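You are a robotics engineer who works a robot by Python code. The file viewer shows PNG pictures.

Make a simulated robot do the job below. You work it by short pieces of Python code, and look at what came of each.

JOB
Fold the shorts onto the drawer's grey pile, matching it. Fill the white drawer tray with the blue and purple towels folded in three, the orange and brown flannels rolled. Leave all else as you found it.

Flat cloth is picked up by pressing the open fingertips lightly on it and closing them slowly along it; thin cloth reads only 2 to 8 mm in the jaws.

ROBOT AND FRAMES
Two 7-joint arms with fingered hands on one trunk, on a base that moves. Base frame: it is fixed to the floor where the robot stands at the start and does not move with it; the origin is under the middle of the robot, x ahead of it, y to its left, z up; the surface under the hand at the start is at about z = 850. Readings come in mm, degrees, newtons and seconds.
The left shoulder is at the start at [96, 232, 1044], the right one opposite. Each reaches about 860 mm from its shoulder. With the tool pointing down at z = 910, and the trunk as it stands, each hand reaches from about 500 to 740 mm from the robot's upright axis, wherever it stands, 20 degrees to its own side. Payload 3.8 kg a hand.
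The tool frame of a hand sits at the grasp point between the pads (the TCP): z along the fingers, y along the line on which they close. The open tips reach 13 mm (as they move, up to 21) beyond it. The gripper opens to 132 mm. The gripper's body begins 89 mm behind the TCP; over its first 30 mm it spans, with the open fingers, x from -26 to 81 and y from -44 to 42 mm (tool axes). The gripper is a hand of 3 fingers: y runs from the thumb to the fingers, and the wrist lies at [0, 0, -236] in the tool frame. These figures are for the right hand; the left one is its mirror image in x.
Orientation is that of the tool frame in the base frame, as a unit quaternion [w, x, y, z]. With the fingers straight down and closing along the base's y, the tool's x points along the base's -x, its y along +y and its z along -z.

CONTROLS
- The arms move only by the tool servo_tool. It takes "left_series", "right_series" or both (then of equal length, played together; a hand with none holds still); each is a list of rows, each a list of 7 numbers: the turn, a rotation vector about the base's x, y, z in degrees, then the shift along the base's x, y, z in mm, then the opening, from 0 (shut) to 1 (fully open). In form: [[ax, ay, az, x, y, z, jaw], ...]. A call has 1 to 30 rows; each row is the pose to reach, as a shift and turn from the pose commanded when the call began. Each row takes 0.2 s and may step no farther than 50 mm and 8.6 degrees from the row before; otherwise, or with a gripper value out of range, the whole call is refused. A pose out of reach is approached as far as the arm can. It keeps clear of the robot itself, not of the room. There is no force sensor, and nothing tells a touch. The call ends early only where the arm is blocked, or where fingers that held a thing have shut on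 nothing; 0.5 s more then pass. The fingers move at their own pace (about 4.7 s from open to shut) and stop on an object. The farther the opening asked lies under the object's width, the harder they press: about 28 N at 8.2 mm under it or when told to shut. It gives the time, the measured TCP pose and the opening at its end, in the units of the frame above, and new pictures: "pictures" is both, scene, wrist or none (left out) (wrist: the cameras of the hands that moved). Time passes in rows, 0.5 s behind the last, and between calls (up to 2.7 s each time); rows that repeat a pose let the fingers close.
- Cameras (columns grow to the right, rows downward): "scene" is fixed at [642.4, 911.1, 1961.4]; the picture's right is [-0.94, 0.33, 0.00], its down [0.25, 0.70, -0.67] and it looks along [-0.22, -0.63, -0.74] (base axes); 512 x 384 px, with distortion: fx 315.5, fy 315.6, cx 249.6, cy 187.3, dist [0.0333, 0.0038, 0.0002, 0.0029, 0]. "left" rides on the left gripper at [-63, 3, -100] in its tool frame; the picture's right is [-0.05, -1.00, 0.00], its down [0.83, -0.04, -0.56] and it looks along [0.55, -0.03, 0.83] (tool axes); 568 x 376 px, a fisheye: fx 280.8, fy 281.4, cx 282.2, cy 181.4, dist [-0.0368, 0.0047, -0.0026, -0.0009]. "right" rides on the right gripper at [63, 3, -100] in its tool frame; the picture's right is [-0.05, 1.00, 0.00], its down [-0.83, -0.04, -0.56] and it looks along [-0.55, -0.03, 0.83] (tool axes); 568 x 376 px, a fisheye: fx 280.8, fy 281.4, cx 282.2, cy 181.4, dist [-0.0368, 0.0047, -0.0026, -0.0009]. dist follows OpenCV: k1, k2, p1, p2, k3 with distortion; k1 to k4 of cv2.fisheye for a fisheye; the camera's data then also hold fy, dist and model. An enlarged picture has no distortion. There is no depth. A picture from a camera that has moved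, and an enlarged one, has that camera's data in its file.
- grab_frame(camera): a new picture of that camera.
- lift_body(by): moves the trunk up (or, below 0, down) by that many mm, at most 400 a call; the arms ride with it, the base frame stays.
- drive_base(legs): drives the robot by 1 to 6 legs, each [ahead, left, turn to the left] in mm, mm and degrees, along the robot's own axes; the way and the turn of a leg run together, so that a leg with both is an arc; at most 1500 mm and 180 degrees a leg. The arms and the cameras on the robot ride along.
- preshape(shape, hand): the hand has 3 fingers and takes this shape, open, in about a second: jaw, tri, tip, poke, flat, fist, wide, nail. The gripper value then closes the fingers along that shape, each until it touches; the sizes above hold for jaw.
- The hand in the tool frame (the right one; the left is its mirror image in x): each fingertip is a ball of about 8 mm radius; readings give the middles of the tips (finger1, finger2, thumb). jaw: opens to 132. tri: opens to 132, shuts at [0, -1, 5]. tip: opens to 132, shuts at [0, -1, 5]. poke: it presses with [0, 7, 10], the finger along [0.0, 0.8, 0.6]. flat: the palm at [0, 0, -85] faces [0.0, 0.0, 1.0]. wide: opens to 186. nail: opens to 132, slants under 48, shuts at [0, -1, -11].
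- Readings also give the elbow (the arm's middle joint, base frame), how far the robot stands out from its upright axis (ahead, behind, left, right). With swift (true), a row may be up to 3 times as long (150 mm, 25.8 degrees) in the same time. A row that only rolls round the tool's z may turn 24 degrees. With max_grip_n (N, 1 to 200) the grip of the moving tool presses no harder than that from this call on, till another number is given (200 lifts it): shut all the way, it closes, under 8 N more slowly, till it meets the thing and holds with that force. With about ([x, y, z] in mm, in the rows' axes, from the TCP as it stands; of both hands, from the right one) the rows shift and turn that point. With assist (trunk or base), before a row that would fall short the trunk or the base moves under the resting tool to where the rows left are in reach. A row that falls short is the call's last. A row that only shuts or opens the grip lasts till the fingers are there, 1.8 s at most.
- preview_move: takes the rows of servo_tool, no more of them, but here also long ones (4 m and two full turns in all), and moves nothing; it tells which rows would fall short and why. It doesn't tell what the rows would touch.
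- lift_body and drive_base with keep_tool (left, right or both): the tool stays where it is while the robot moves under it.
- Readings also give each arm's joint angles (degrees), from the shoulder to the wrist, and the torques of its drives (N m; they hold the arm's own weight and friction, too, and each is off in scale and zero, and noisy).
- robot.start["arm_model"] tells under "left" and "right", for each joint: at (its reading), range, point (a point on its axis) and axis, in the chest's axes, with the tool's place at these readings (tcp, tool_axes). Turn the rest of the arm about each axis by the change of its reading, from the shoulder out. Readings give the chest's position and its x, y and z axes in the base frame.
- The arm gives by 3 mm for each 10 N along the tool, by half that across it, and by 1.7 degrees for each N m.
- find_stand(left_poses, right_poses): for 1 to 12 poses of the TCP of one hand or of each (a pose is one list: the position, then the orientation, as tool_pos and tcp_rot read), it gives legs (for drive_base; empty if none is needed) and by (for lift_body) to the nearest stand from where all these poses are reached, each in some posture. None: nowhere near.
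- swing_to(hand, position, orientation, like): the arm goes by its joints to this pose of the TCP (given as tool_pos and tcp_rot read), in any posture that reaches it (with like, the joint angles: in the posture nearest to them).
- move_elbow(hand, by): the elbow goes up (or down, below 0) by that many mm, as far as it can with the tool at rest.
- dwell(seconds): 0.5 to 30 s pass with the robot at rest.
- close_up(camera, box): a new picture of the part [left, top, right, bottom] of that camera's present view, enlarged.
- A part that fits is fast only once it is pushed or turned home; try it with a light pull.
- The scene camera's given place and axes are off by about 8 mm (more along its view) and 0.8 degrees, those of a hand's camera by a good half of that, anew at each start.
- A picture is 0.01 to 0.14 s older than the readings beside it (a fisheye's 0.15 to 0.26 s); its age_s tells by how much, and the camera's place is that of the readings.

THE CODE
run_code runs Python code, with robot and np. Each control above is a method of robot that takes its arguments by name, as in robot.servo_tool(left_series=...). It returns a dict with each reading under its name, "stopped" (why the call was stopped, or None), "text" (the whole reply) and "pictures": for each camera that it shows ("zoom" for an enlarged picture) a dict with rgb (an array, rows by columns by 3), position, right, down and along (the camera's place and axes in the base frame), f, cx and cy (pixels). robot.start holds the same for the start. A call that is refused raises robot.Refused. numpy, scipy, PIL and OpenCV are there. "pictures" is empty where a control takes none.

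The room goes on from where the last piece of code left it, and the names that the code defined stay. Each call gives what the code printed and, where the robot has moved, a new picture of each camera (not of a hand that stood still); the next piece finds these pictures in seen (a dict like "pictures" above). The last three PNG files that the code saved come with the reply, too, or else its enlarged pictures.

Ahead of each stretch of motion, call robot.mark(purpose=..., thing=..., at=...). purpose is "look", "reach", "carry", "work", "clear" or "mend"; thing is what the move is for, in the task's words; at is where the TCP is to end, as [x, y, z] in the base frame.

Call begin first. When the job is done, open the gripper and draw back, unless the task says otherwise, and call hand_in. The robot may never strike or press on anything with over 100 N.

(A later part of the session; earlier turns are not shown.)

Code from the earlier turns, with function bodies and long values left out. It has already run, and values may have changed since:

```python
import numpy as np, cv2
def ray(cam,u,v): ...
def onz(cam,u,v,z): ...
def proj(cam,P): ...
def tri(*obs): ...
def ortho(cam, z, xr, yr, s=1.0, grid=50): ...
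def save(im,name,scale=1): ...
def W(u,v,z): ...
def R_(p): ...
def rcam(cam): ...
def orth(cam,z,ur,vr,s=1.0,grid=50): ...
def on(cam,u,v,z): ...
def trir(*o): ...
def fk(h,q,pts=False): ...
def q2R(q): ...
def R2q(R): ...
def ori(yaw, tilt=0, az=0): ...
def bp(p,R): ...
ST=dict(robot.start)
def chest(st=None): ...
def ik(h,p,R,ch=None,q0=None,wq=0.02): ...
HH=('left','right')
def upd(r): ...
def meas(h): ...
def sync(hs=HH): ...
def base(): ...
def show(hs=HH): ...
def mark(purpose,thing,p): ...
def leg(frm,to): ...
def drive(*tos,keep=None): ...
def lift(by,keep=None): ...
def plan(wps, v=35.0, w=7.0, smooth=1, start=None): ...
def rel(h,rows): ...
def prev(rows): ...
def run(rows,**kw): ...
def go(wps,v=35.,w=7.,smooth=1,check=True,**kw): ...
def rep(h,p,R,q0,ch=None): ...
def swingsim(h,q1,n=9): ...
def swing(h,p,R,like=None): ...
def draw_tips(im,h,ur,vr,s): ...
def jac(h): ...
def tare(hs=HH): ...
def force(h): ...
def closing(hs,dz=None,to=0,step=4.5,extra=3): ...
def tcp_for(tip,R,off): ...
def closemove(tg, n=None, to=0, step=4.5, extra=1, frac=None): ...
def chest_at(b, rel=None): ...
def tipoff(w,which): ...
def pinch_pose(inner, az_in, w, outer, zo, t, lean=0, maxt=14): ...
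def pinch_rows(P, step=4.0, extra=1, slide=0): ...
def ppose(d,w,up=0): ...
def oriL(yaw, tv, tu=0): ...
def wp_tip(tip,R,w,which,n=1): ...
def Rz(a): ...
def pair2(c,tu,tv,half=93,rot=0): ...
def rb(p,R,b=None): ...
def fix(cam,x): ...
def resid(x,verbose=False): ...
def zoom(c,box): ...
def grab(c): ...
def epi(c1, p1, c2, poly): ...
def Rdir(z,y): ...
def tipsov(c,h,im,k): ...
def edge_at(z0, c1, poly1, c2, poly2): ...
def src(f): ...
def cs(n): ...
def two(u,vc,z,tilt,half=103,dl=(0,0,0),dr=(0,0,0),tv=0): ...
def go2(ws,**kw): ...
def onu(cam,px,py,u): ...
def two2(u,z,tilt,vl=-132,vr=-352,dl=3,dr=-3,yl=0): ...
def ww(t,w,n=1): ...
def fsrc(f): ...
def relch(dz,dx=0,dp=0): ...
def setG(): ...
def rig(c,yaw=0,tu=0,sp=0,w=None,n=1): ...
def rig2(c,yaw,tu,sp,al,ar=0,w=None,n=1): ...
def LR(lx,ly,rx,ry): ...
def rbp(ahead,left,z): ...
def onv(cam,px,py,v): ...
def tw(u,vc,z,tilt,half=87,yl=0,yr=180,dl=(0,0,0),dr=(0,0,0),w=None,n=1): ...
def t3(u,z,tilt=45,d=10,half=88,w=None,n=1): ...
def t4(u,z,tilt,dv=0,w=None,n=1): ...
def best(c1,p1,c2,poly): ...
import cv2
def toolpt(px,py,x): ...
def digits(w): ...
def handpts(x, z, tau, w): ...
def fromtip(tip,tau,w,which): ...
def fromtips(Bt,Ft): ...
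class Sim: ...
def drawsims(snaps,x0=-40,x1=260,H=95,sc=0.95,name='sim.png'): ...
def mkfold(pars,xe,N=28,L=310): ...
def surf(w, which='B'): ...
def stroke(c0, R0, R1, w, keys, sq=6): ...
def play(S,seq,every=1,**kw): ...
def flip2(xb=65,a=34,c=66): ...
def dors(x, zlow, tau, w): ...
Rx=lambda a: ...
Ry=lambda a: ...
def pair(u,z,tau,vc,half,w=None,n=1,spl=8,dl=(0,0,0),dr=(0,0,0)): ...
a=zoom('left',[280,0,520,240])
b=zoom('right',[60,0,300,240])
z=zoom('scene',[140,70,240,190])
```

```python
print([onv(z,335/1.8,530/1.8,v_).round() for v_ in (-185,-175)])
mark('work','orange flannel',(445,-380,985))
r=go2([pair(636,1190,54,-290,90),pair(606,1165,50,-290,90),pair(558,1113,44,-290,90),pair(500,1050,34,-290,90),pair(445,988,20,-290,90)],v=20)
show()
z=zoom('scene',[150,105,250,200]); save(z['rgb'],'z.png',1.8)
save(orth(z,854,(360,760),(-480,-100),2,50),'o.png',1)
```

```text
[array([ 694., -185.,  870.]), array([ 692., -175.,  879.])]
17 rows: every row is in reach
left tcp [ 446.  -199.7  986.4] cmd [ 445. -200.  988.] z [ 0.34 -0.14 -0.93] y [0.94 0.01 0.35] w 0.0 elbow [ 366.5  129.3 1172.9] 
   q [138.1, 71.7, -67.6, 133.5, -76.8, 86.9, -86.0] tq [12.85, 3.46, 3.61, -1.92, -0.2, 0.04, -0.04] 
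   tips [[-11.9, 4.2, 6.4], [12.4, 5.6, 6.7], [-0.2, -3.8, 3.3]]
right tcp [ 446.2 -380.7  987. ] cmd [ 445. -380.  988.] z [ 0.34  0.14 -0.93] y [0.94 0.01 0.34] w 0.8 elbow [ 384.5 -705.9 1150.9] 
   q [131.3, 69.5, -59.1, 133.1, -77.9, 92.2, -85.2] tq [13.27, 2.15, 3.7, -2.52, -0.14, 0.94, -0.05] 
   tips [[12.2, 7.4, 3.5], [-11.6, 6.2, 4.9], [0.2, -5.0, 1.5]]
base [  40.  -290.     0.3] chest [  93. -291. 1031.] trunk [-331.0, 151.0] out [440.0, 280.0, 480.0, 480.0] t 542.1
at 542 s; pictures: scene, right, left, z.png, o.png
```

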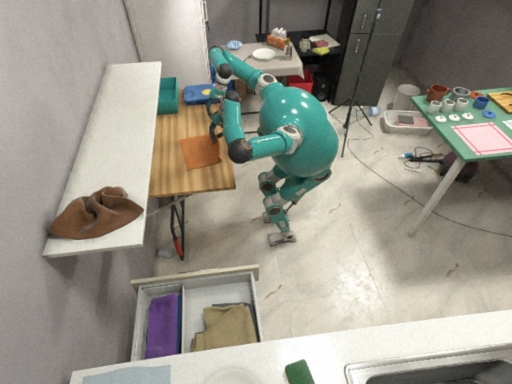

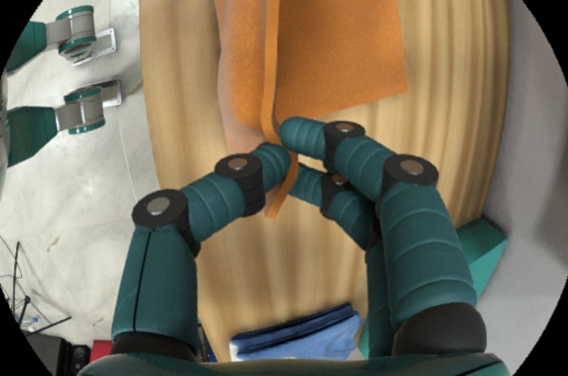

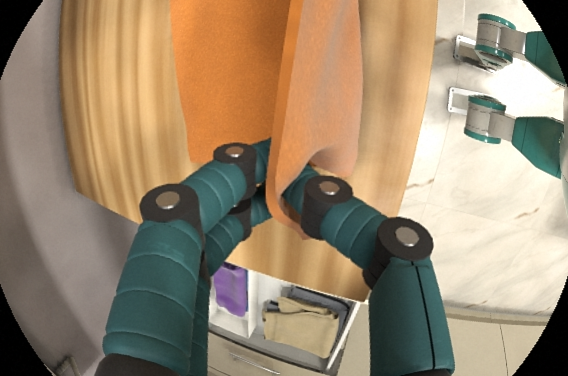

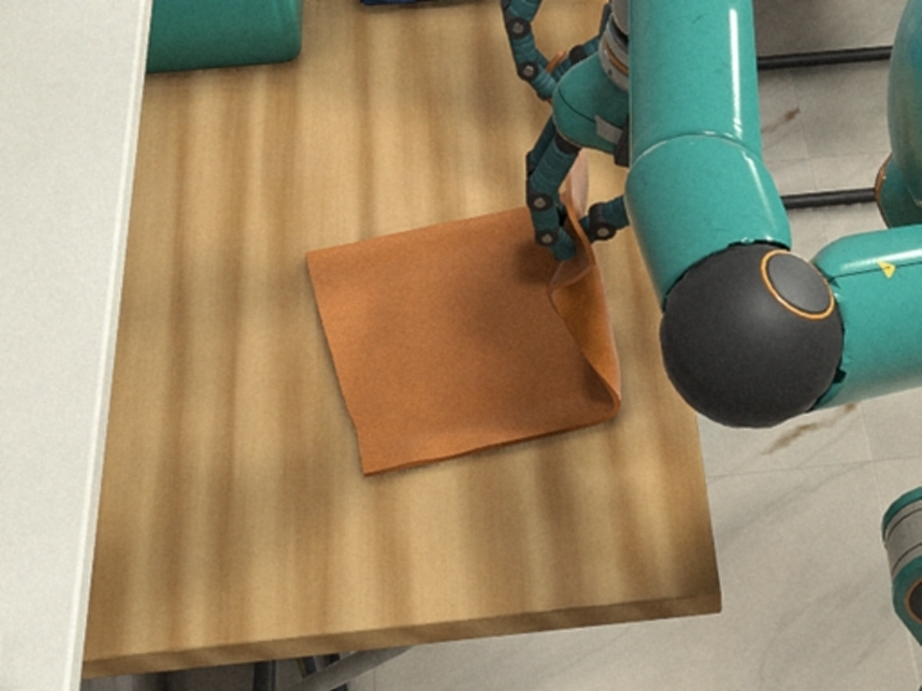

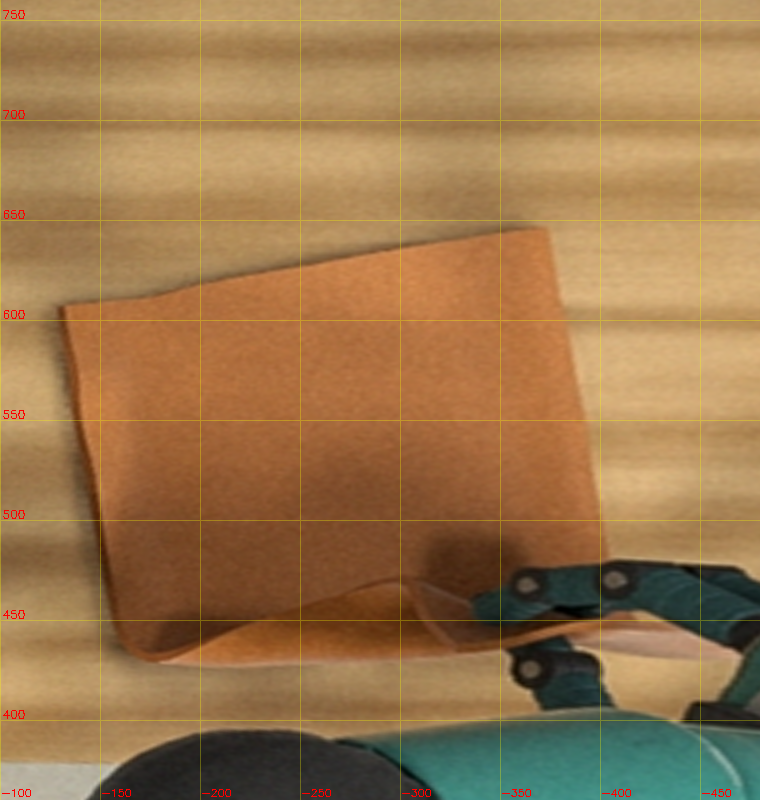

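```python
WF=dict(O=np.array([296.,-306.]),az=9.3,dz={'left':0.,'right':2.5})
def wpt(x,y,z):
    return np.r_[WF['O'],850]+Rz(WF['az'])@np.array([x,y,z],float)
def wxy(p):
    return Rz(-WF['az'])@(np.array(p,float)-np.r_[WF['O'],850])
def px(h,half=90,yc=2,n=1,spl=4,dx=(0,0),keepw=False):
    x,z,tau,w=h;w=None if keepw else w
    return ((wpt(x+dx[0],yc+half,z+WF['dz']['left']),Rz(WF['az'])@ori(0,tau,0)@Ry(-spl),w,n),(wpt(x+dx[1],yc-half,z+WF['dz']['right']),Rz(WF['az'])@ori(0,tau,0)@Ry(spl),w,n))
mark('work','orange flannel',tuple(wpt(114,-88,28)))
ws=[px((112,96,10,0),spl=6,keepw=True,yc=-2),px((90,64,0,0),keepw=True),px((102,46,-5,0),keepw=True),px((114,27,-12,0),keepw=True)]
r=go2(ws,v=14)
show()
z=zoom('scene',[170,125,240,185]); save(z['rgb'],'z.png',1.8)
r=grab('right'); l=grab('left')
save(np.hstack([r['rgb'],l['rgb']]),'r.png',1.4)
```

```text
12 rows: every row is in reach
left tcp [ 394.1 -196.4  875.5] cmd [ 393.6 -196.8  877. ] z [-0.2  -0.1  -0.97] y [ 0.96  0.16 -0.21] w 0.0 elbow [ 397.9  124.  1109.9] 
   q [123.5, 67.4, -75.0, 126.9, -64.2, 82.7, -84.3] tq [13.72, 4.23, 3.98, -0.73, 0.41, -0.08, -0.13] 
   tips [[-12.3, 5.2, 6.4], [12.0, 4.8, 6.1], [0.3, -3.3, 3.7]]
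right tcp [ 424.  -374.5  878.9] cmd [ 422.7 -374.4  879.5] z [-0.22  0.03 -0.98] y [ 0.96  0.16 -0.21] w 0.5 elbow [ 424. -676. 1084.] 
   q [118.7, 60.2, -68.6, 118.0, -66.4, 92.7, -102.6] tq [15.49, 3.2, 4.55, -0.61, 0.23, 0.65, -0.13] 
   tips [[12.1, 5.8, 4.3], [-11.6, 6.2, 4.9], [0.2, -5.0, 1.5]]
base [  40.  -290.     0.3] chest [  93. -291. 1030.] trunk [-331.0, 151.0] out [480.0, 280.0, 480.0, 450.0] t 545.0
at 545 s; pictures: scene, right, left, z.png, r.png
```

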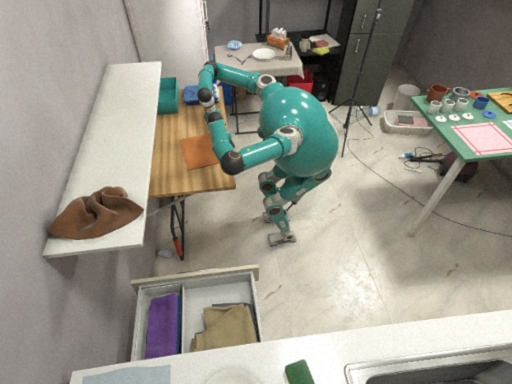

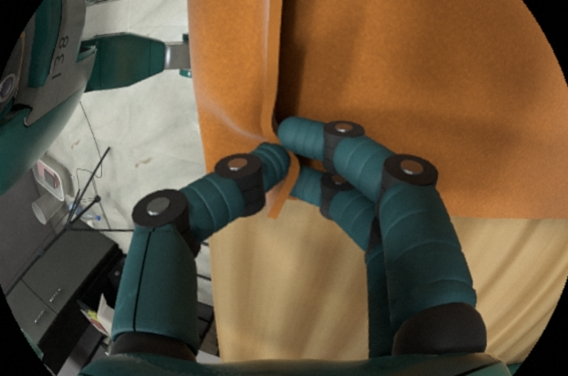

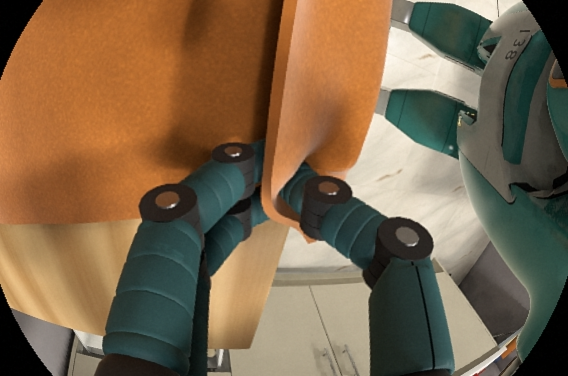

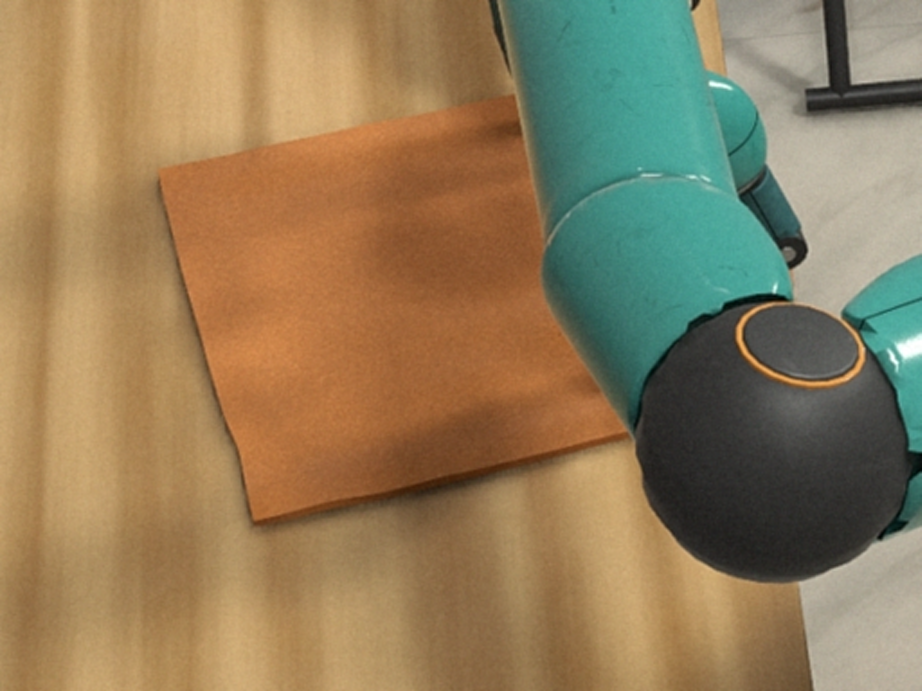

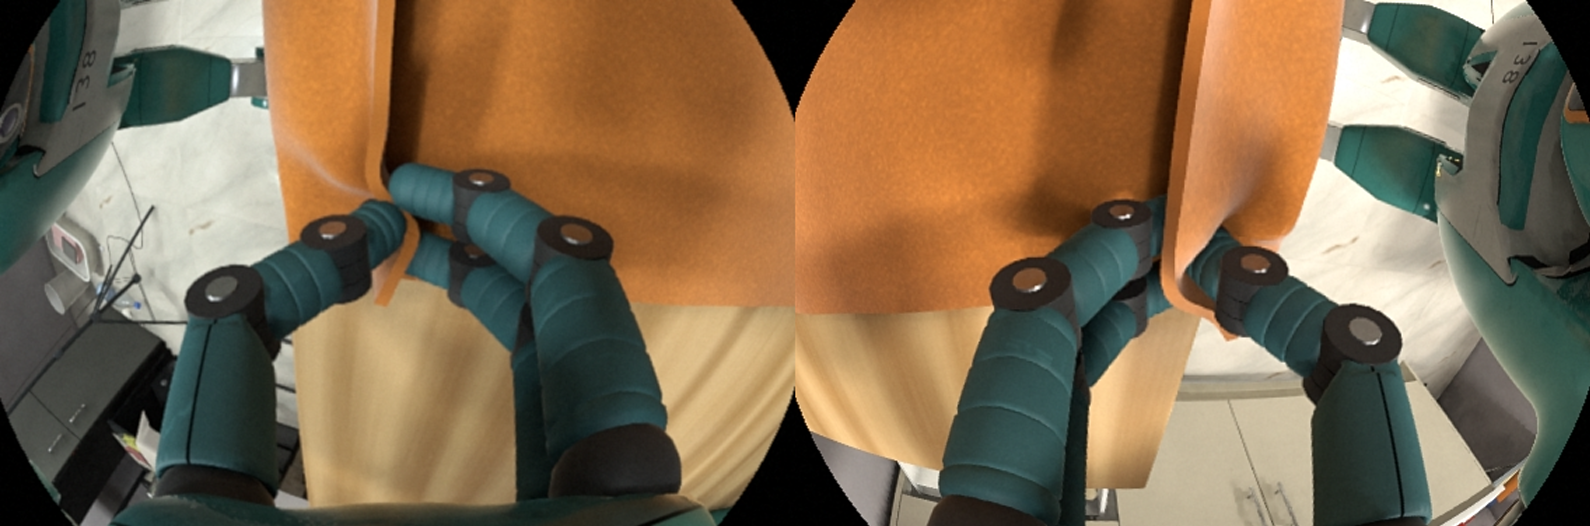

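```python
def orthw(cam,z,xr,yr,s=3,grid=20):
    # top view in the work frame: x up, y to the left
    import copy
    U=orth(cam,850+z,(250,900),(-520,-40),s,0) if False else None
    xs=xr[1]-(np.arange(int((xr[1]-xr[0])*s))+.5)/s;ys=yr[1]-(np.arange(int((yr[1]-yr[0])*s))+.5)/s
    XX,YY=np.meshgrid(xs,ys,indexing='ij');return XX,YY
print(fsrc(orth)); print(fsrc(on))
for nm,c,pts in (('R',r,[(188,20,10),(192,90,10),(203,160,10),(400,218,4),(550,218,4)]),('L',l,[(391,20,10),(380,100,10),(358,165,10),(100,221,4),(10,224,4)])):
    print(nm,[wxy(on(c,a_,b_,850+zz)).round() for a_,b_,zz in pts])
print([wxy(on(z,a_/1.8,b_/1.8,854)).round() for a_,b_ in [(160,170),(255,521),(515,96),(628,436)]])
```

```text
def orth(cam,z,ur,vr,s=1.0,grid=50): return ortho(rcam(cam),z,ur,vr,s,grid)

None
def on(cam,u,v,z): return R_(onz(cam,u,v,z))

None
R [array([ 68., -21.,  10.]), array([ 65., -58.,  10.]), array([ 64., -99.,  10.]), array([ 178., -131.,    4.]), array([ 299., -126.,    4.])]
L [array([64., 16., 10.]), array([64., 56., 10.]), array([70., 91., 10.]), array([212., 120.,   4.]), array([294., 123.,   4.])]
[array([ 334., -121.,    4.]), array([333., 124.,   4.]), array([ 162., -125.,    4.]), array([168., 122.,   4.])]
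at 545 s; pictures: none, as the robot has not moved
```

```python
WF['dz']={'left':0.5,'right':1.5}
tare()
r=go2([px((113,18.5,-14,0),keepw=True,n=3,spl=3)],v=14)
print(force('left'),force('right'))
for h in HH:
    p,R=meas(h);print(h,wxy(p).round(1),[wxy(p+R@np.array(t)).round(1) for t in ST[h+'_fingertips']])
```

```text
3 rows: every row is in reach
[2.3 1.1 2.2] [1.  0.1 1.1]
left [113.7  91.6  19.7] [array([117.3,  79. ,  12.8]), array([116.7, 103.3,  12. ]), array([109.8,  91.7,  16.8])]
right [113.8 -88.5  20. ] [array([118.4, -76.2,  15.1]), array([118.5, -99.8,  13.1]), array([108.5, -88.3,  19.8])]
at 546 s; pictures: scene, right, left
```

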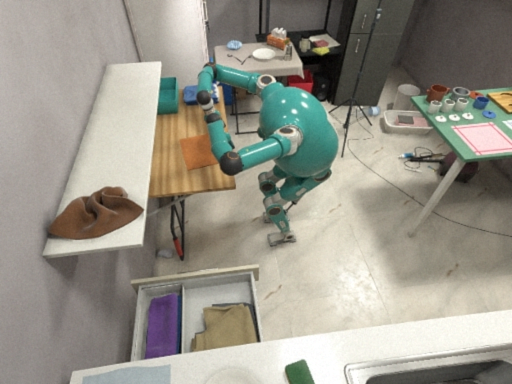

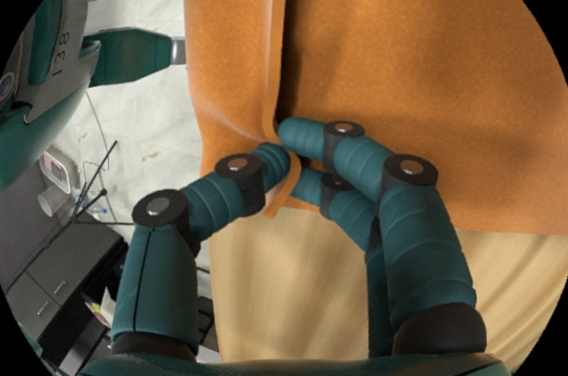

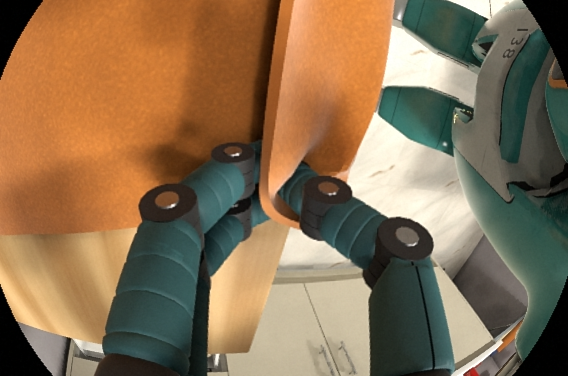

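```python
mark('work','orange flannel',tuple(wpt(188,-88,19)))
r=go2([px((116,17.3,-14,0),keepw=True,n=1,spl=3),px((150,17.3,-14,0),keepw=True,spl=3)],v=8)
print(force('left'),force('right'))
z=zoom('scene',[170,125,240,185]); save(z['rgb'],'z.png',1.8)
```

```text
6 rows: every row is in reach
[-1.8 -0.4  1.6] [-1.8 -0.3  1.4]
at 548 s; pictures: scene, right, left, z.png
```

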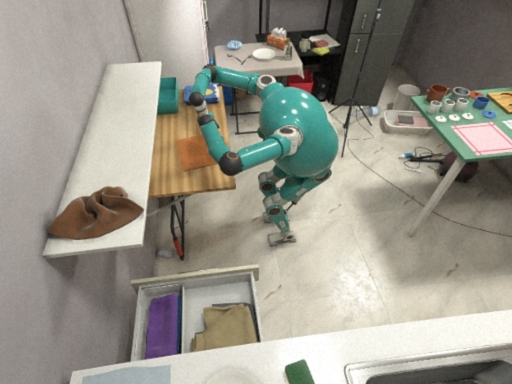

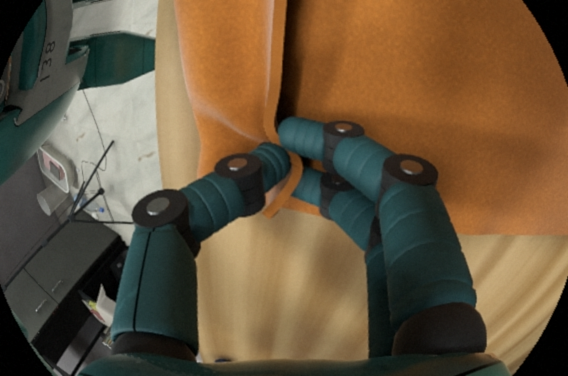

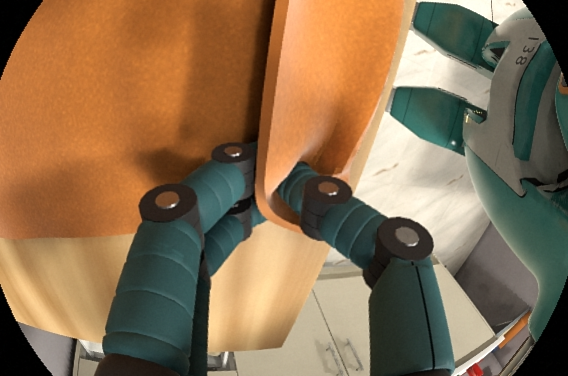

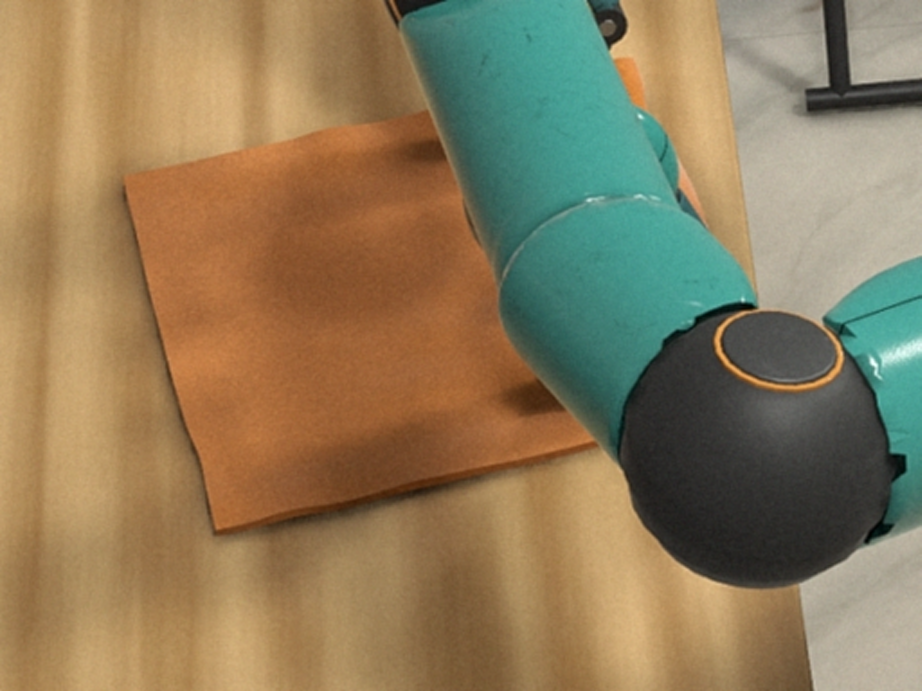

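```python
r=grab('right'); l=grab('left')
for nm,c,pts in (('R',r,[(176,20,10),(184,90,10),(199,160,10)]),('L',l,[(401,20,10),(385,100,10),(352,165,10)])):
    print(nm,[wxy(on(c,a_,b_,850+zz)).round() for a_,b_,zz in pts])
print([wxy(on(z,a_/1.8,b_/1.8,854)).round() for a_,b_ in [(124,176),(215,532)]],wxy(on(z,636/1.8,58/1.8,865)).round())
for h in HH:
    p,R=meas(h);print(h,wxy(p).round(1))
def orthw(cam,z,xr,yr,s=3,grid=20):
    c=wpt((xr[0]+xr[1])/2,(yr[0]+yr[1])/2,0);Rr=0.5*np.hypot(xr[1]-xr[0],yr[1]-yr[0])+2
    im=orth(cam,850+z,(c[0]-Rr,c[0]+Rr),(c[1]-Rr,c[1]+Rr),s,10000);im=np.array(im)
    Hh,Ww=im.shape[:2];M=cv2.getRotationMatrix2D((Ww/2,Hh/2),-WF['az'],1);w_,h_=int((yr[1]-yr[0])*s),int((xr[1]-xr[0])*s)
    M[:,2]+=[w_/2-Ww/2,h_/2-Hh/2];im=cv2.warpAffine(im,M,(w_,h_))
    for x in range(int(np.ceil(xr[0]/grid))*grid,int(xr[1]),grid):
        yy=int((xr[1]-x)*s);cv2.line(im,(0,yy),(w_,yy),(255,255,0),1);cv2.putText(im,str(x),(2,yy-2),0,0.4,(255,255,255))
    for y in range(int(np.ceil(yr[0]/50))*50,int(yr[1]),50):
        xx=int((yr[1]-y)*s);cv2.line(im,(xx,0),(xx,h_),(255,255,0),1);cv2.putText(im,str(y),(xx+2,h_-3),0,0.4,(255,255,255))
    return im
def look(zz,xr,s=3.5):
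    global l,r
    r=grab('right'); l=grab('left')
    save(np.hstack([orthw(l,zz,xr,(0,150),s),orthw(r,zz,xr,(-150,0),s)]),'o.png',1)
look(10,(60,220))
```

```text
R [array([100., -21.,  10.]), array([ 99., -56.,  10.]), array([101., -95.,  10.])]
L [array([97., 15., 10.]), array([99., 54., 10.]), array([111.,  87.,  10.])]
[array([ 351., -122.,    4.]), array([351., 126.,   4.])] [ 102. -122.   15.]
left [148.9  91.8  18.8]
right [149.5 -88.5  19.3]
at 548 s; pictures: o.png
```

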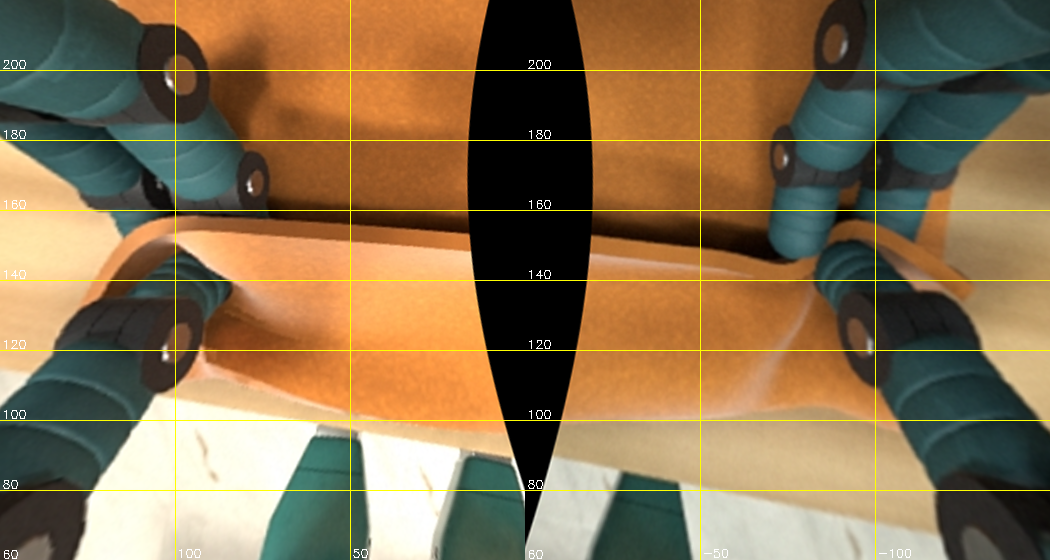

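```python
r=go2([px((153,16.3,-14,0),keepw=True,n=1,spl=3),px((190,16.3,-14,0),keepw=True,spl=3)],v=8)
print(force('left'),force('right'))
z=zoom('scene',[170,125,240,185]); save(z['rgb'],'z.png',1.8)
look(10,(100,260))
```

```text
6 rows: every row is in reach
[-1.8  1.3  0.6] [-1.4 -0.4  0.2]
at 549 s; pictures: scene, right, left, z.png, o.png
```

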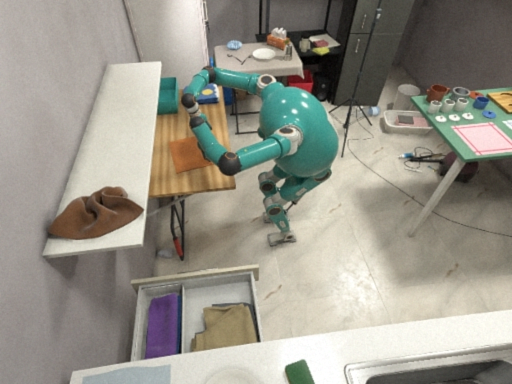

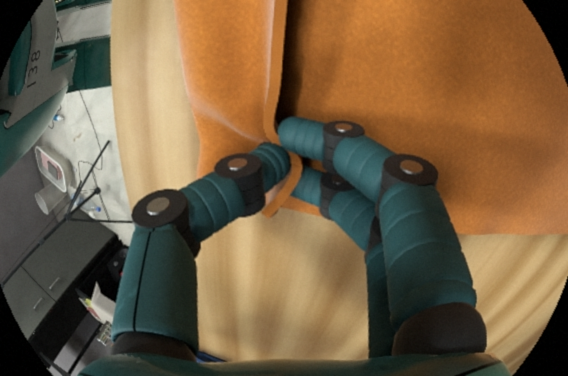

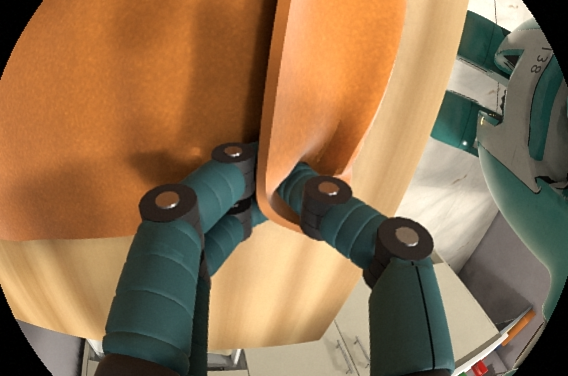

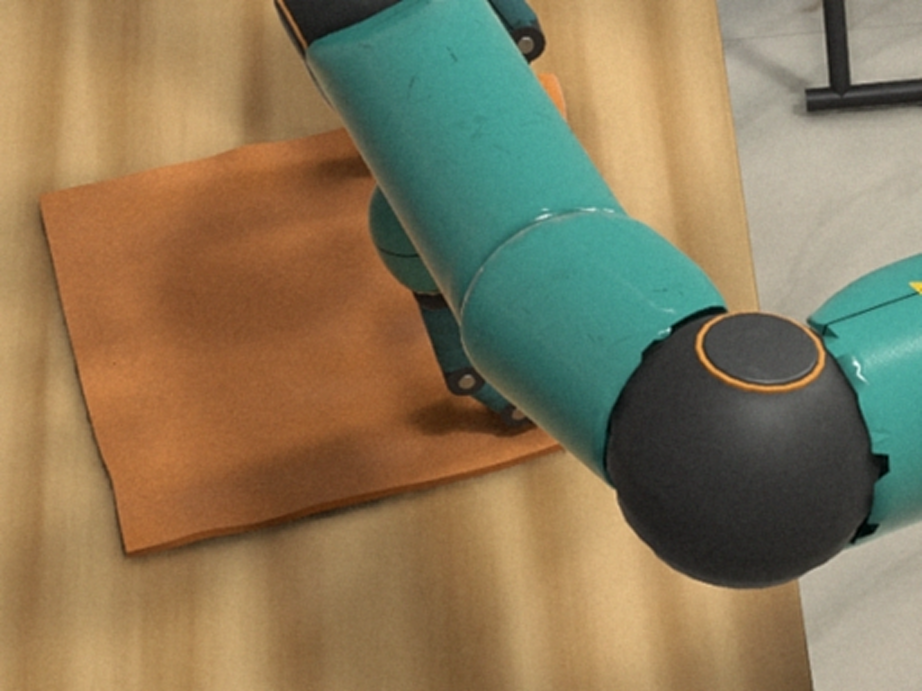

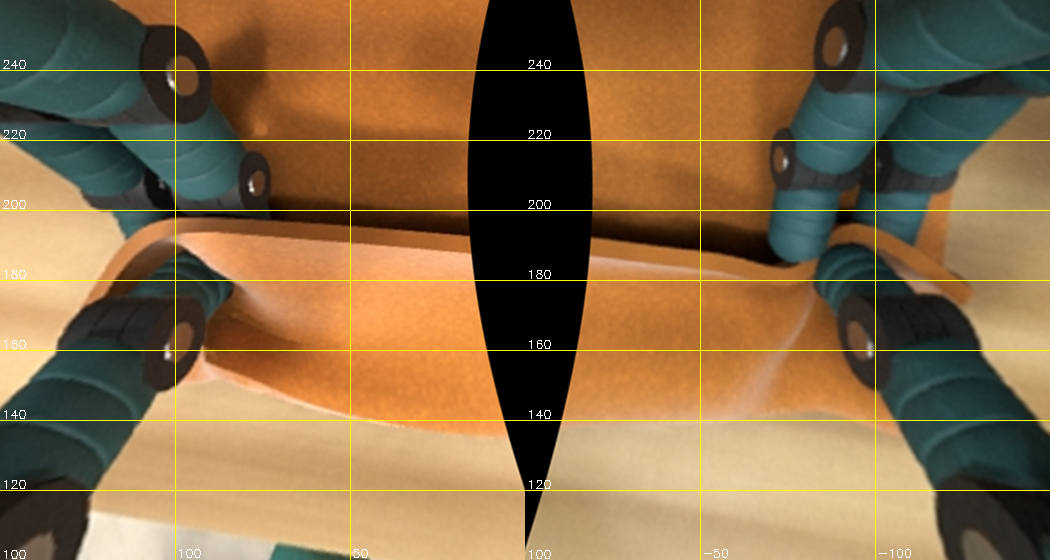

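```python
mark('work','orange flannel',tuple(wpt(152,-88,52)))
ws=[px(fromtip((184,19),-8,14,'B'),n=2,spl=3),px(fromtip((184,20),0,32,'B'),n=4,spl=3),px(fromtip((180,42),4,42,'B'),n=2,spl=3),px(fromtips((124,42),(184,48)),spl=3)]
r=go2(ws,v=18)
show()
z=zoom('scene',[170,125,240,185]); save(z['rgb'],'z.png',1.8)
look(10,(100,260))
save(np.hstack([r['rgb'],l['rgb']]),'r.png',1.4)
```

```text
12 rows: every row is in reach
left tcp [ 433.  -189.7  900. ] cmd [ 432.7 -190.4  900. ] z [ 0.11 -0.04 -0.99] y [0.98 0.16 0.1 ] w 41.2 elbow [ 393.  118. 1138.] 
   q [129.8, 67.5, -75.2, 131.3, -76.4, 85.6, -77.9] tq [14.89, 2.87, 4.5, -0.97, -0.03, -0.33, -0.04] 
   tips [[-11.3, 28.6, 6.7], [11.5, 28.2, 5.8], [0.8, -29.6, 3.5]]
right tcp [ 463.1 -368.9  899.2] cmd [ 461.8 -368.   901. ] z [ 0.08  0.06 -0.99] y [0.98 0.17 0.09] w 42.2 elbow [ 416.7 -680.6 1106. ] 
   q [122.5, 62.1, -67.8, 123.4, -79.1, 90.4, -99.5] tq [16.12, 1.76, 4.78, -1.26, -0.09, -0.15, -0.05] 
   tips [[12.9, 28.5, 5.5], [-11.9, 29.0, 6.2], [-0.6, -31.5, 4.2]]
base [  40.  -290.     0.3] chest [  93. -291. 1032.] trunk [-331.0, 151.0] out [480.0, 280.0, 470.0, 450.0] t 553.1
at 553 s; pictures: scene, right, left, z.png, o.png, r.png
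```

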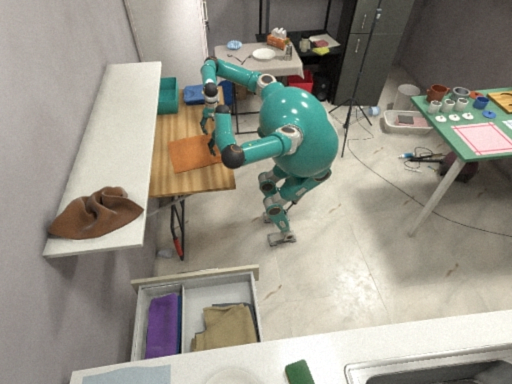

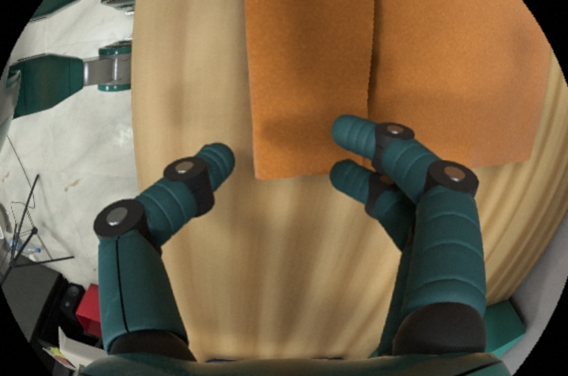

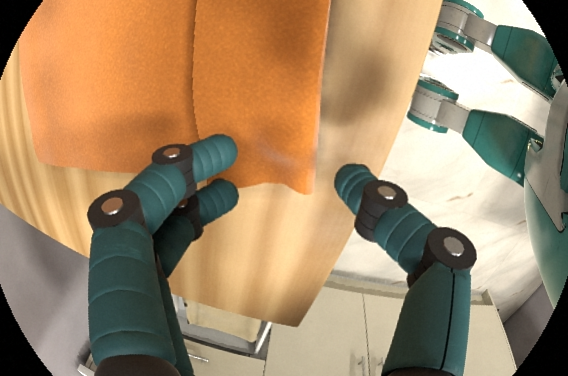

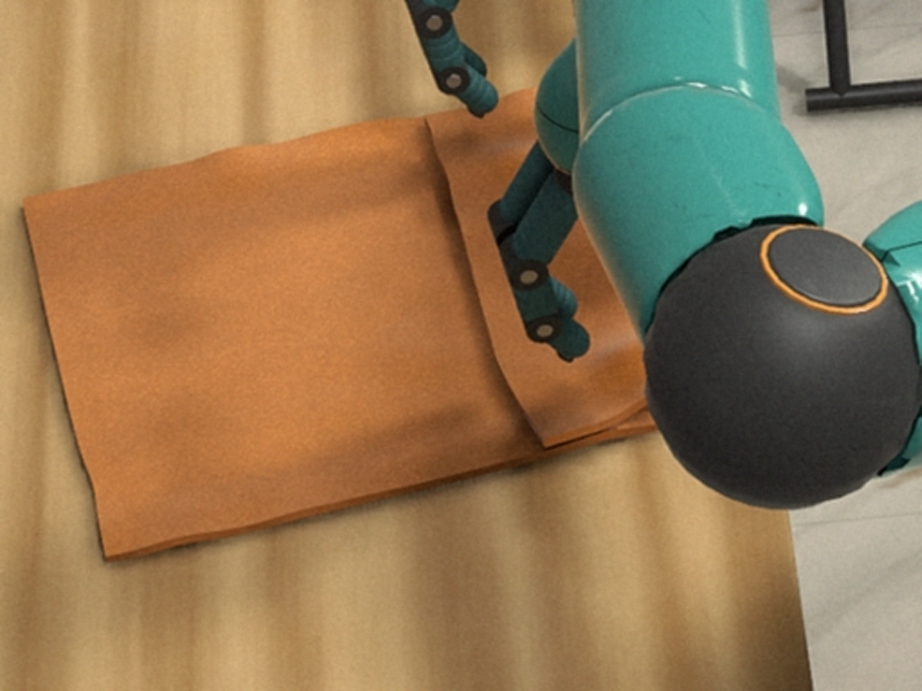

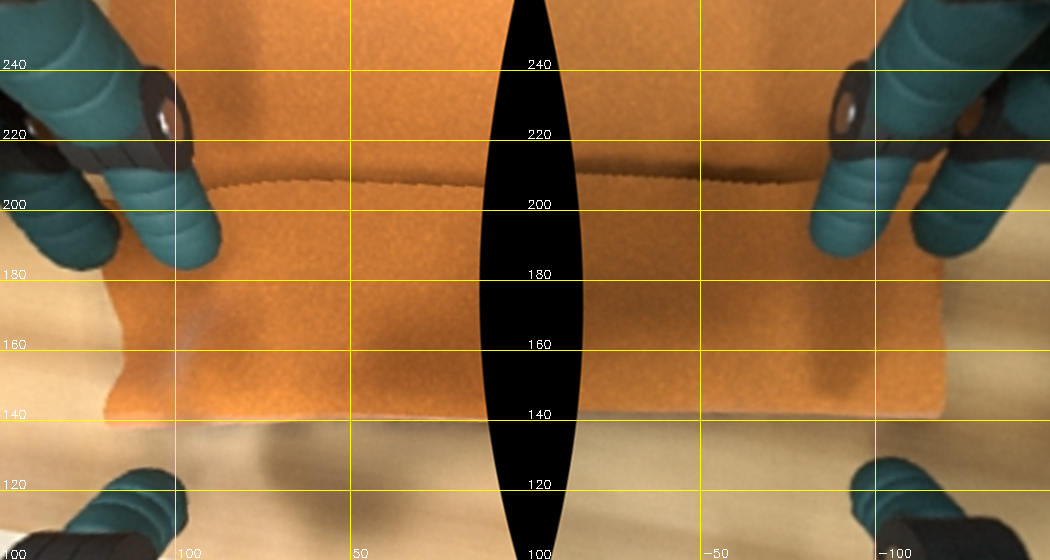

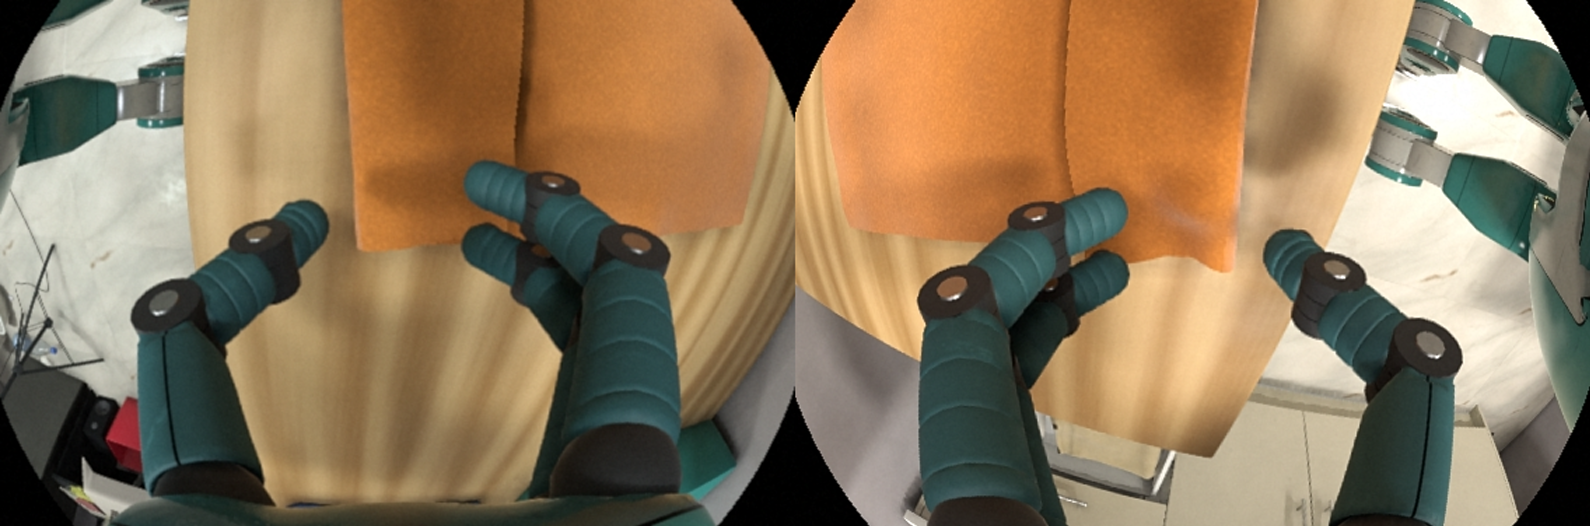

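```python
PARS=[(11,.4,.4,1,0,0),(13,.35,.35,1,0,0),(13,.4,.7,1.2,0,0),(15,.5,.5,1,0,0),(13,.7,.7,1.2,1,0)]
Sa=mkfold(PARS,143,N=32,L=340);print(Sa.X[:,0,0].round(),Sa.X[:,:,0].min(1).round(),Sa.X[:,:,1].max(1).round())
def flipU(xe=138,xb=71,c=8):
    xf=xe-8;x0=xb+7;xm=xf-12
    return [(fromtips((x0,35),(xf,35)),.2),(fromtips((x0,15.7),(xf,15.5)),.3),(fromtips((xf-36,15.7),(xf,15.5)),.3),(fromtips((xf-24,16),(xf,16)),.3),
      ((xm-8,36,0,7),.3),((xm-22,46,0,7),.3),((xm-8,41,-10,7),.3),((xm+c-4,31,-20,7),.3),(fromtips((xm+c-14,22),(xm+c+24,15)),.3),(fromtips((xm+c-12,24),(xm+c+44,25)),.3),(fromtips((xm+c-12,60),(xm+c+44,60)),.6)]
S=play(Sa.copy(),flipU(),x0=20,x1=220,H=70,sc=1.4);Sb=S.copy()
```

```text
[149. 144. 146. 142. 146.] [75. 75. 75. 75. 74.] [ 9. 12. 11. 13. 11.]
at 553 s; pictures: sim.png
```

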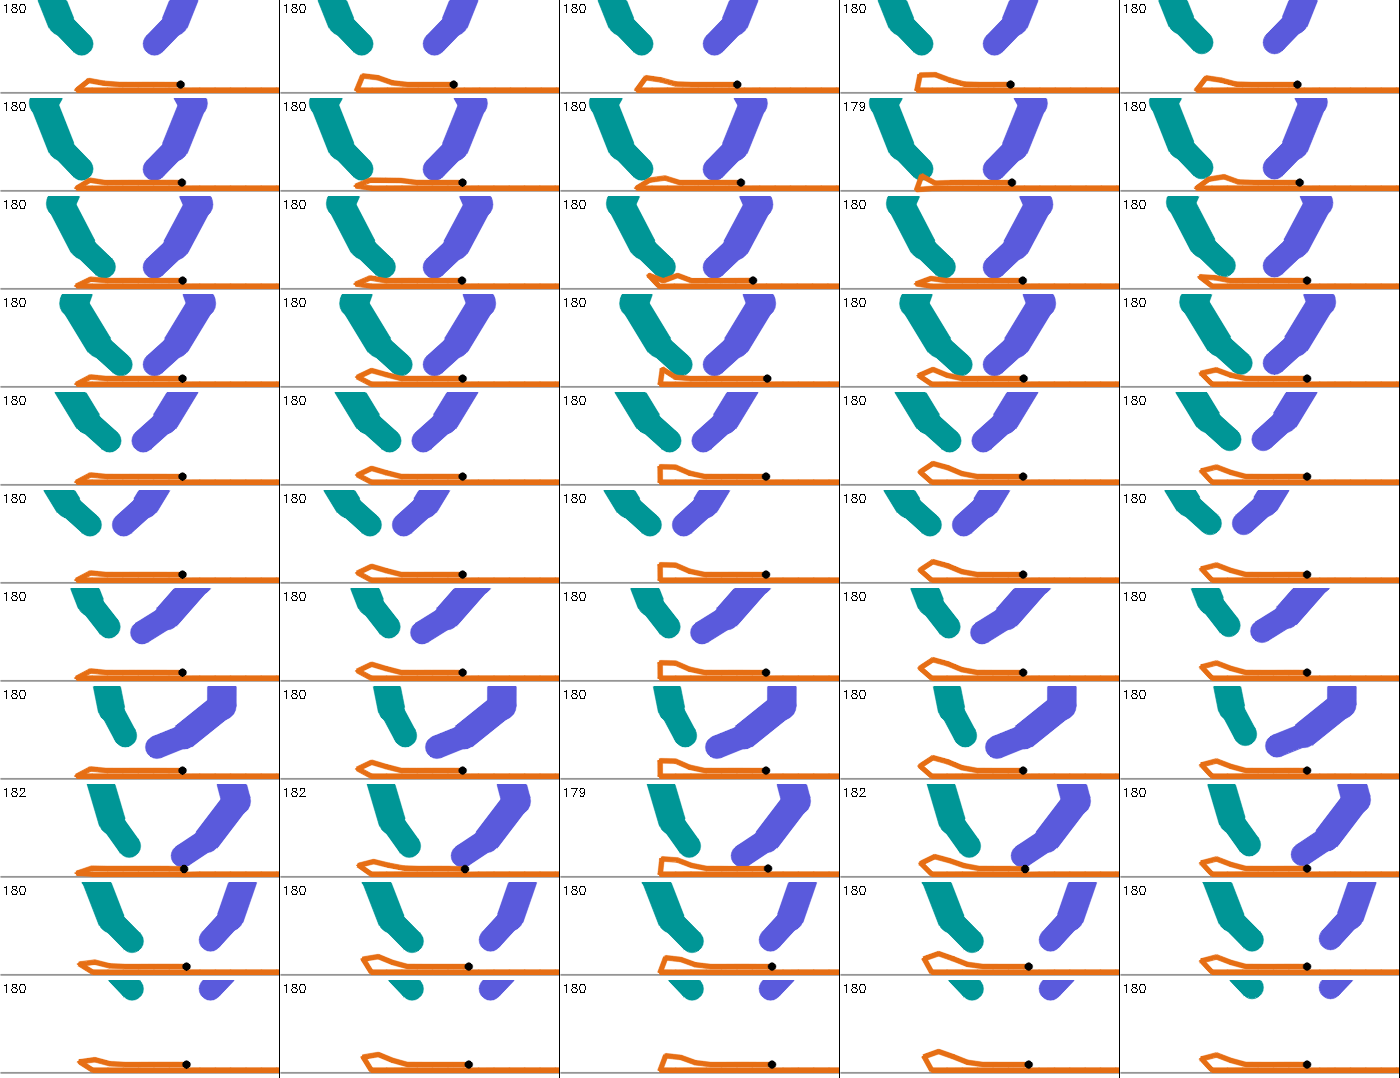

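```python
def flipV(xe=145,xb=73,D=48,c=34,zl=42):
    xf=xe-11;x0=xb-D/2-10;xf2=xf-D;xm=(x0+xf2)/2+3
    return [(fromtips((x0,35),(xf,42)),.2),(fromtips((x0,9),(xf,15.3)),.3),(fromtips((x0,9),(xf2,15.3)),.6),(fromtips((xm-12,13),(xm+12,15.6)),.4),
      ((xm+2,zl-6,0,7),.3),((xm+c*.45,zl,-8,7),.3),((xm+c*.8,zl-6,-15,7),.3),((xm+c,27,-20,7),.3),(fromtips((xm+c-10,22),(xm+c+26,15)),.3),(fromtips((xm+c-8,24),(xm+c+46,25)),.3),(fromtips((xm+c-8,60),(xm+c+46,60)),.6)]
S=play(Sa.copy(),flipV(),x0=10,x1=210,H=70,sc=1.4);Sb=S.copy()
```

```text
at 553 s; pictures: sim.png
```

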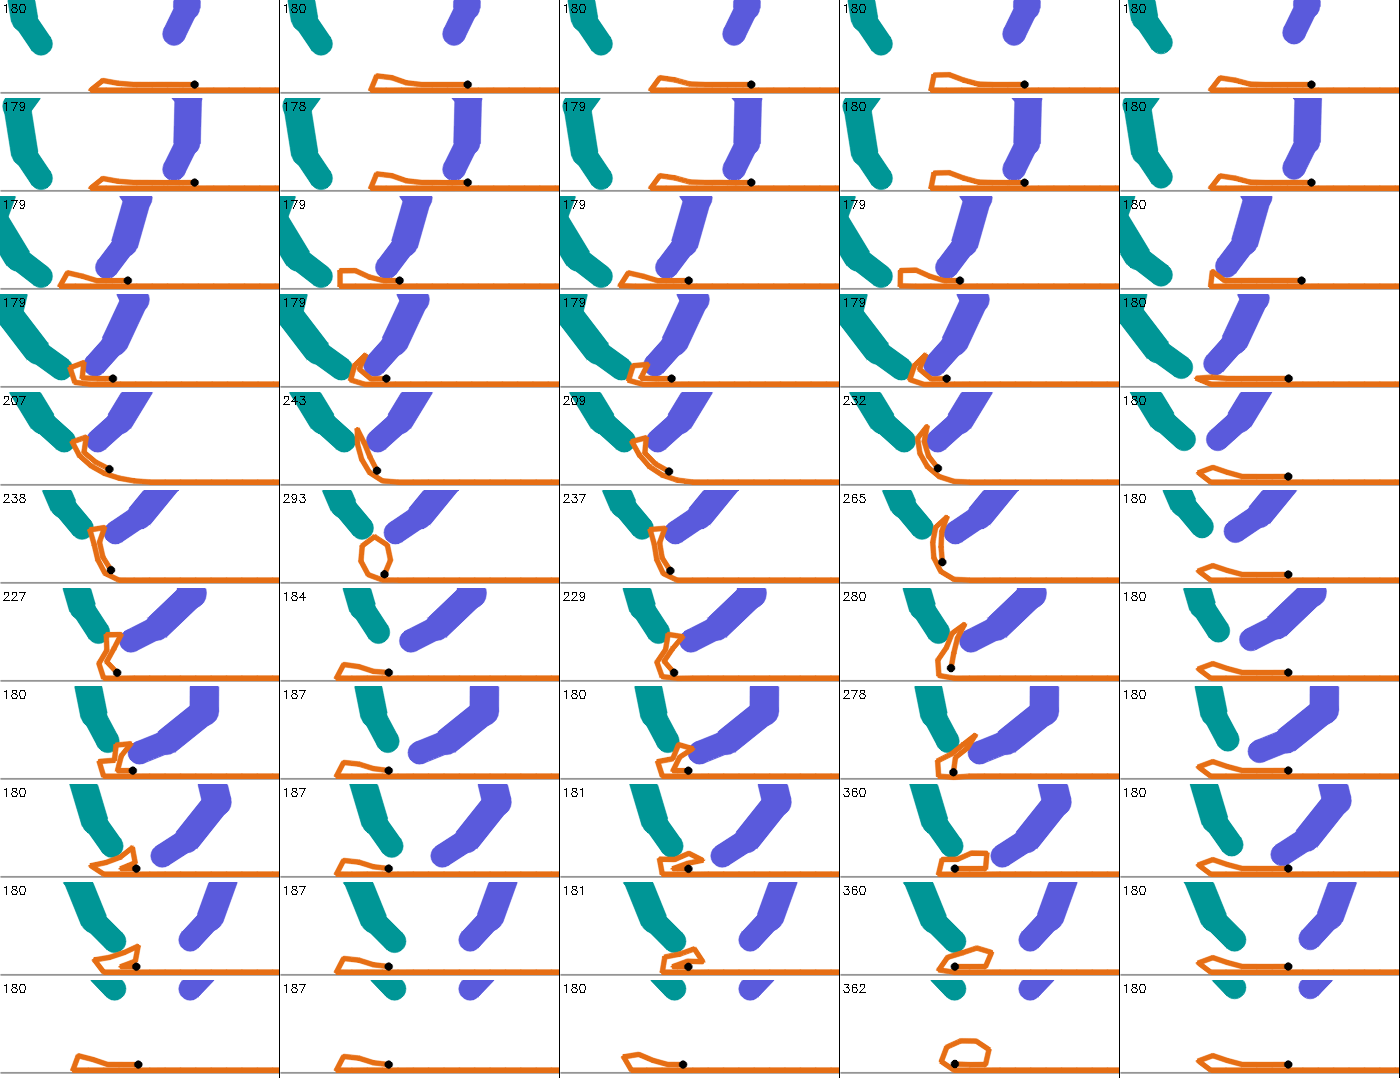

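```python
PARS=[(11,.4,.4,1,-.3,0),(13,.35,.35,1,-.3,0),(13,.4,.7,1.2,-.3,0),(15,.5,.5,1,-.3,0),(13,.7,.7,1.2,-.3,0)]
Sa=mkfold(PARS,143,N=35,L=340);print(Sa.X[:,0,0].round(),Sa.X[:,:,0].min(1).round(),Sa.X[:,:,1].max(1).round())
def flipV(xe=145,xb=73,D=42,c=50,zl=54):
    xf=xe-9;x0=xb-D/2-10;xf2=xf-D;xm=xf2-14
    return [(fromtips((x0,35),(xf,42)),.2),(fromtips((x0,9),(xf,15.3)),.3),(fromtips((x0,9),(xf2,15.3)),.6),(fromtips((xm-11,13),(xm+11,15.6)),.5),
      ((xm+8,zl-4,0,5),.3),((xm+c*.6,zl,-10,5),.3),((xm+c*.9,zl-12,-18,5),.3),((xm+c,27,-22,5),.3),(fromtips((xm+c-10,22),(xm+c+26,15)),.3),(fromtips((xm+c-8,24),(xm+c+46,25)),.3),(fromtips((xm+c-8,60),(xm+c+46,60)),.6)]
S=play(Sa.copy(),flipV(),x0=10,x1=210,H=70,sc=1.4);Sb=S.copy()
```

```text
[150. 143. 145. 140. 145.] [79. 75. 76. 73. 76.] [12. 13. 13. 15. 13.]
at 553 s; pictures: sim.png
```

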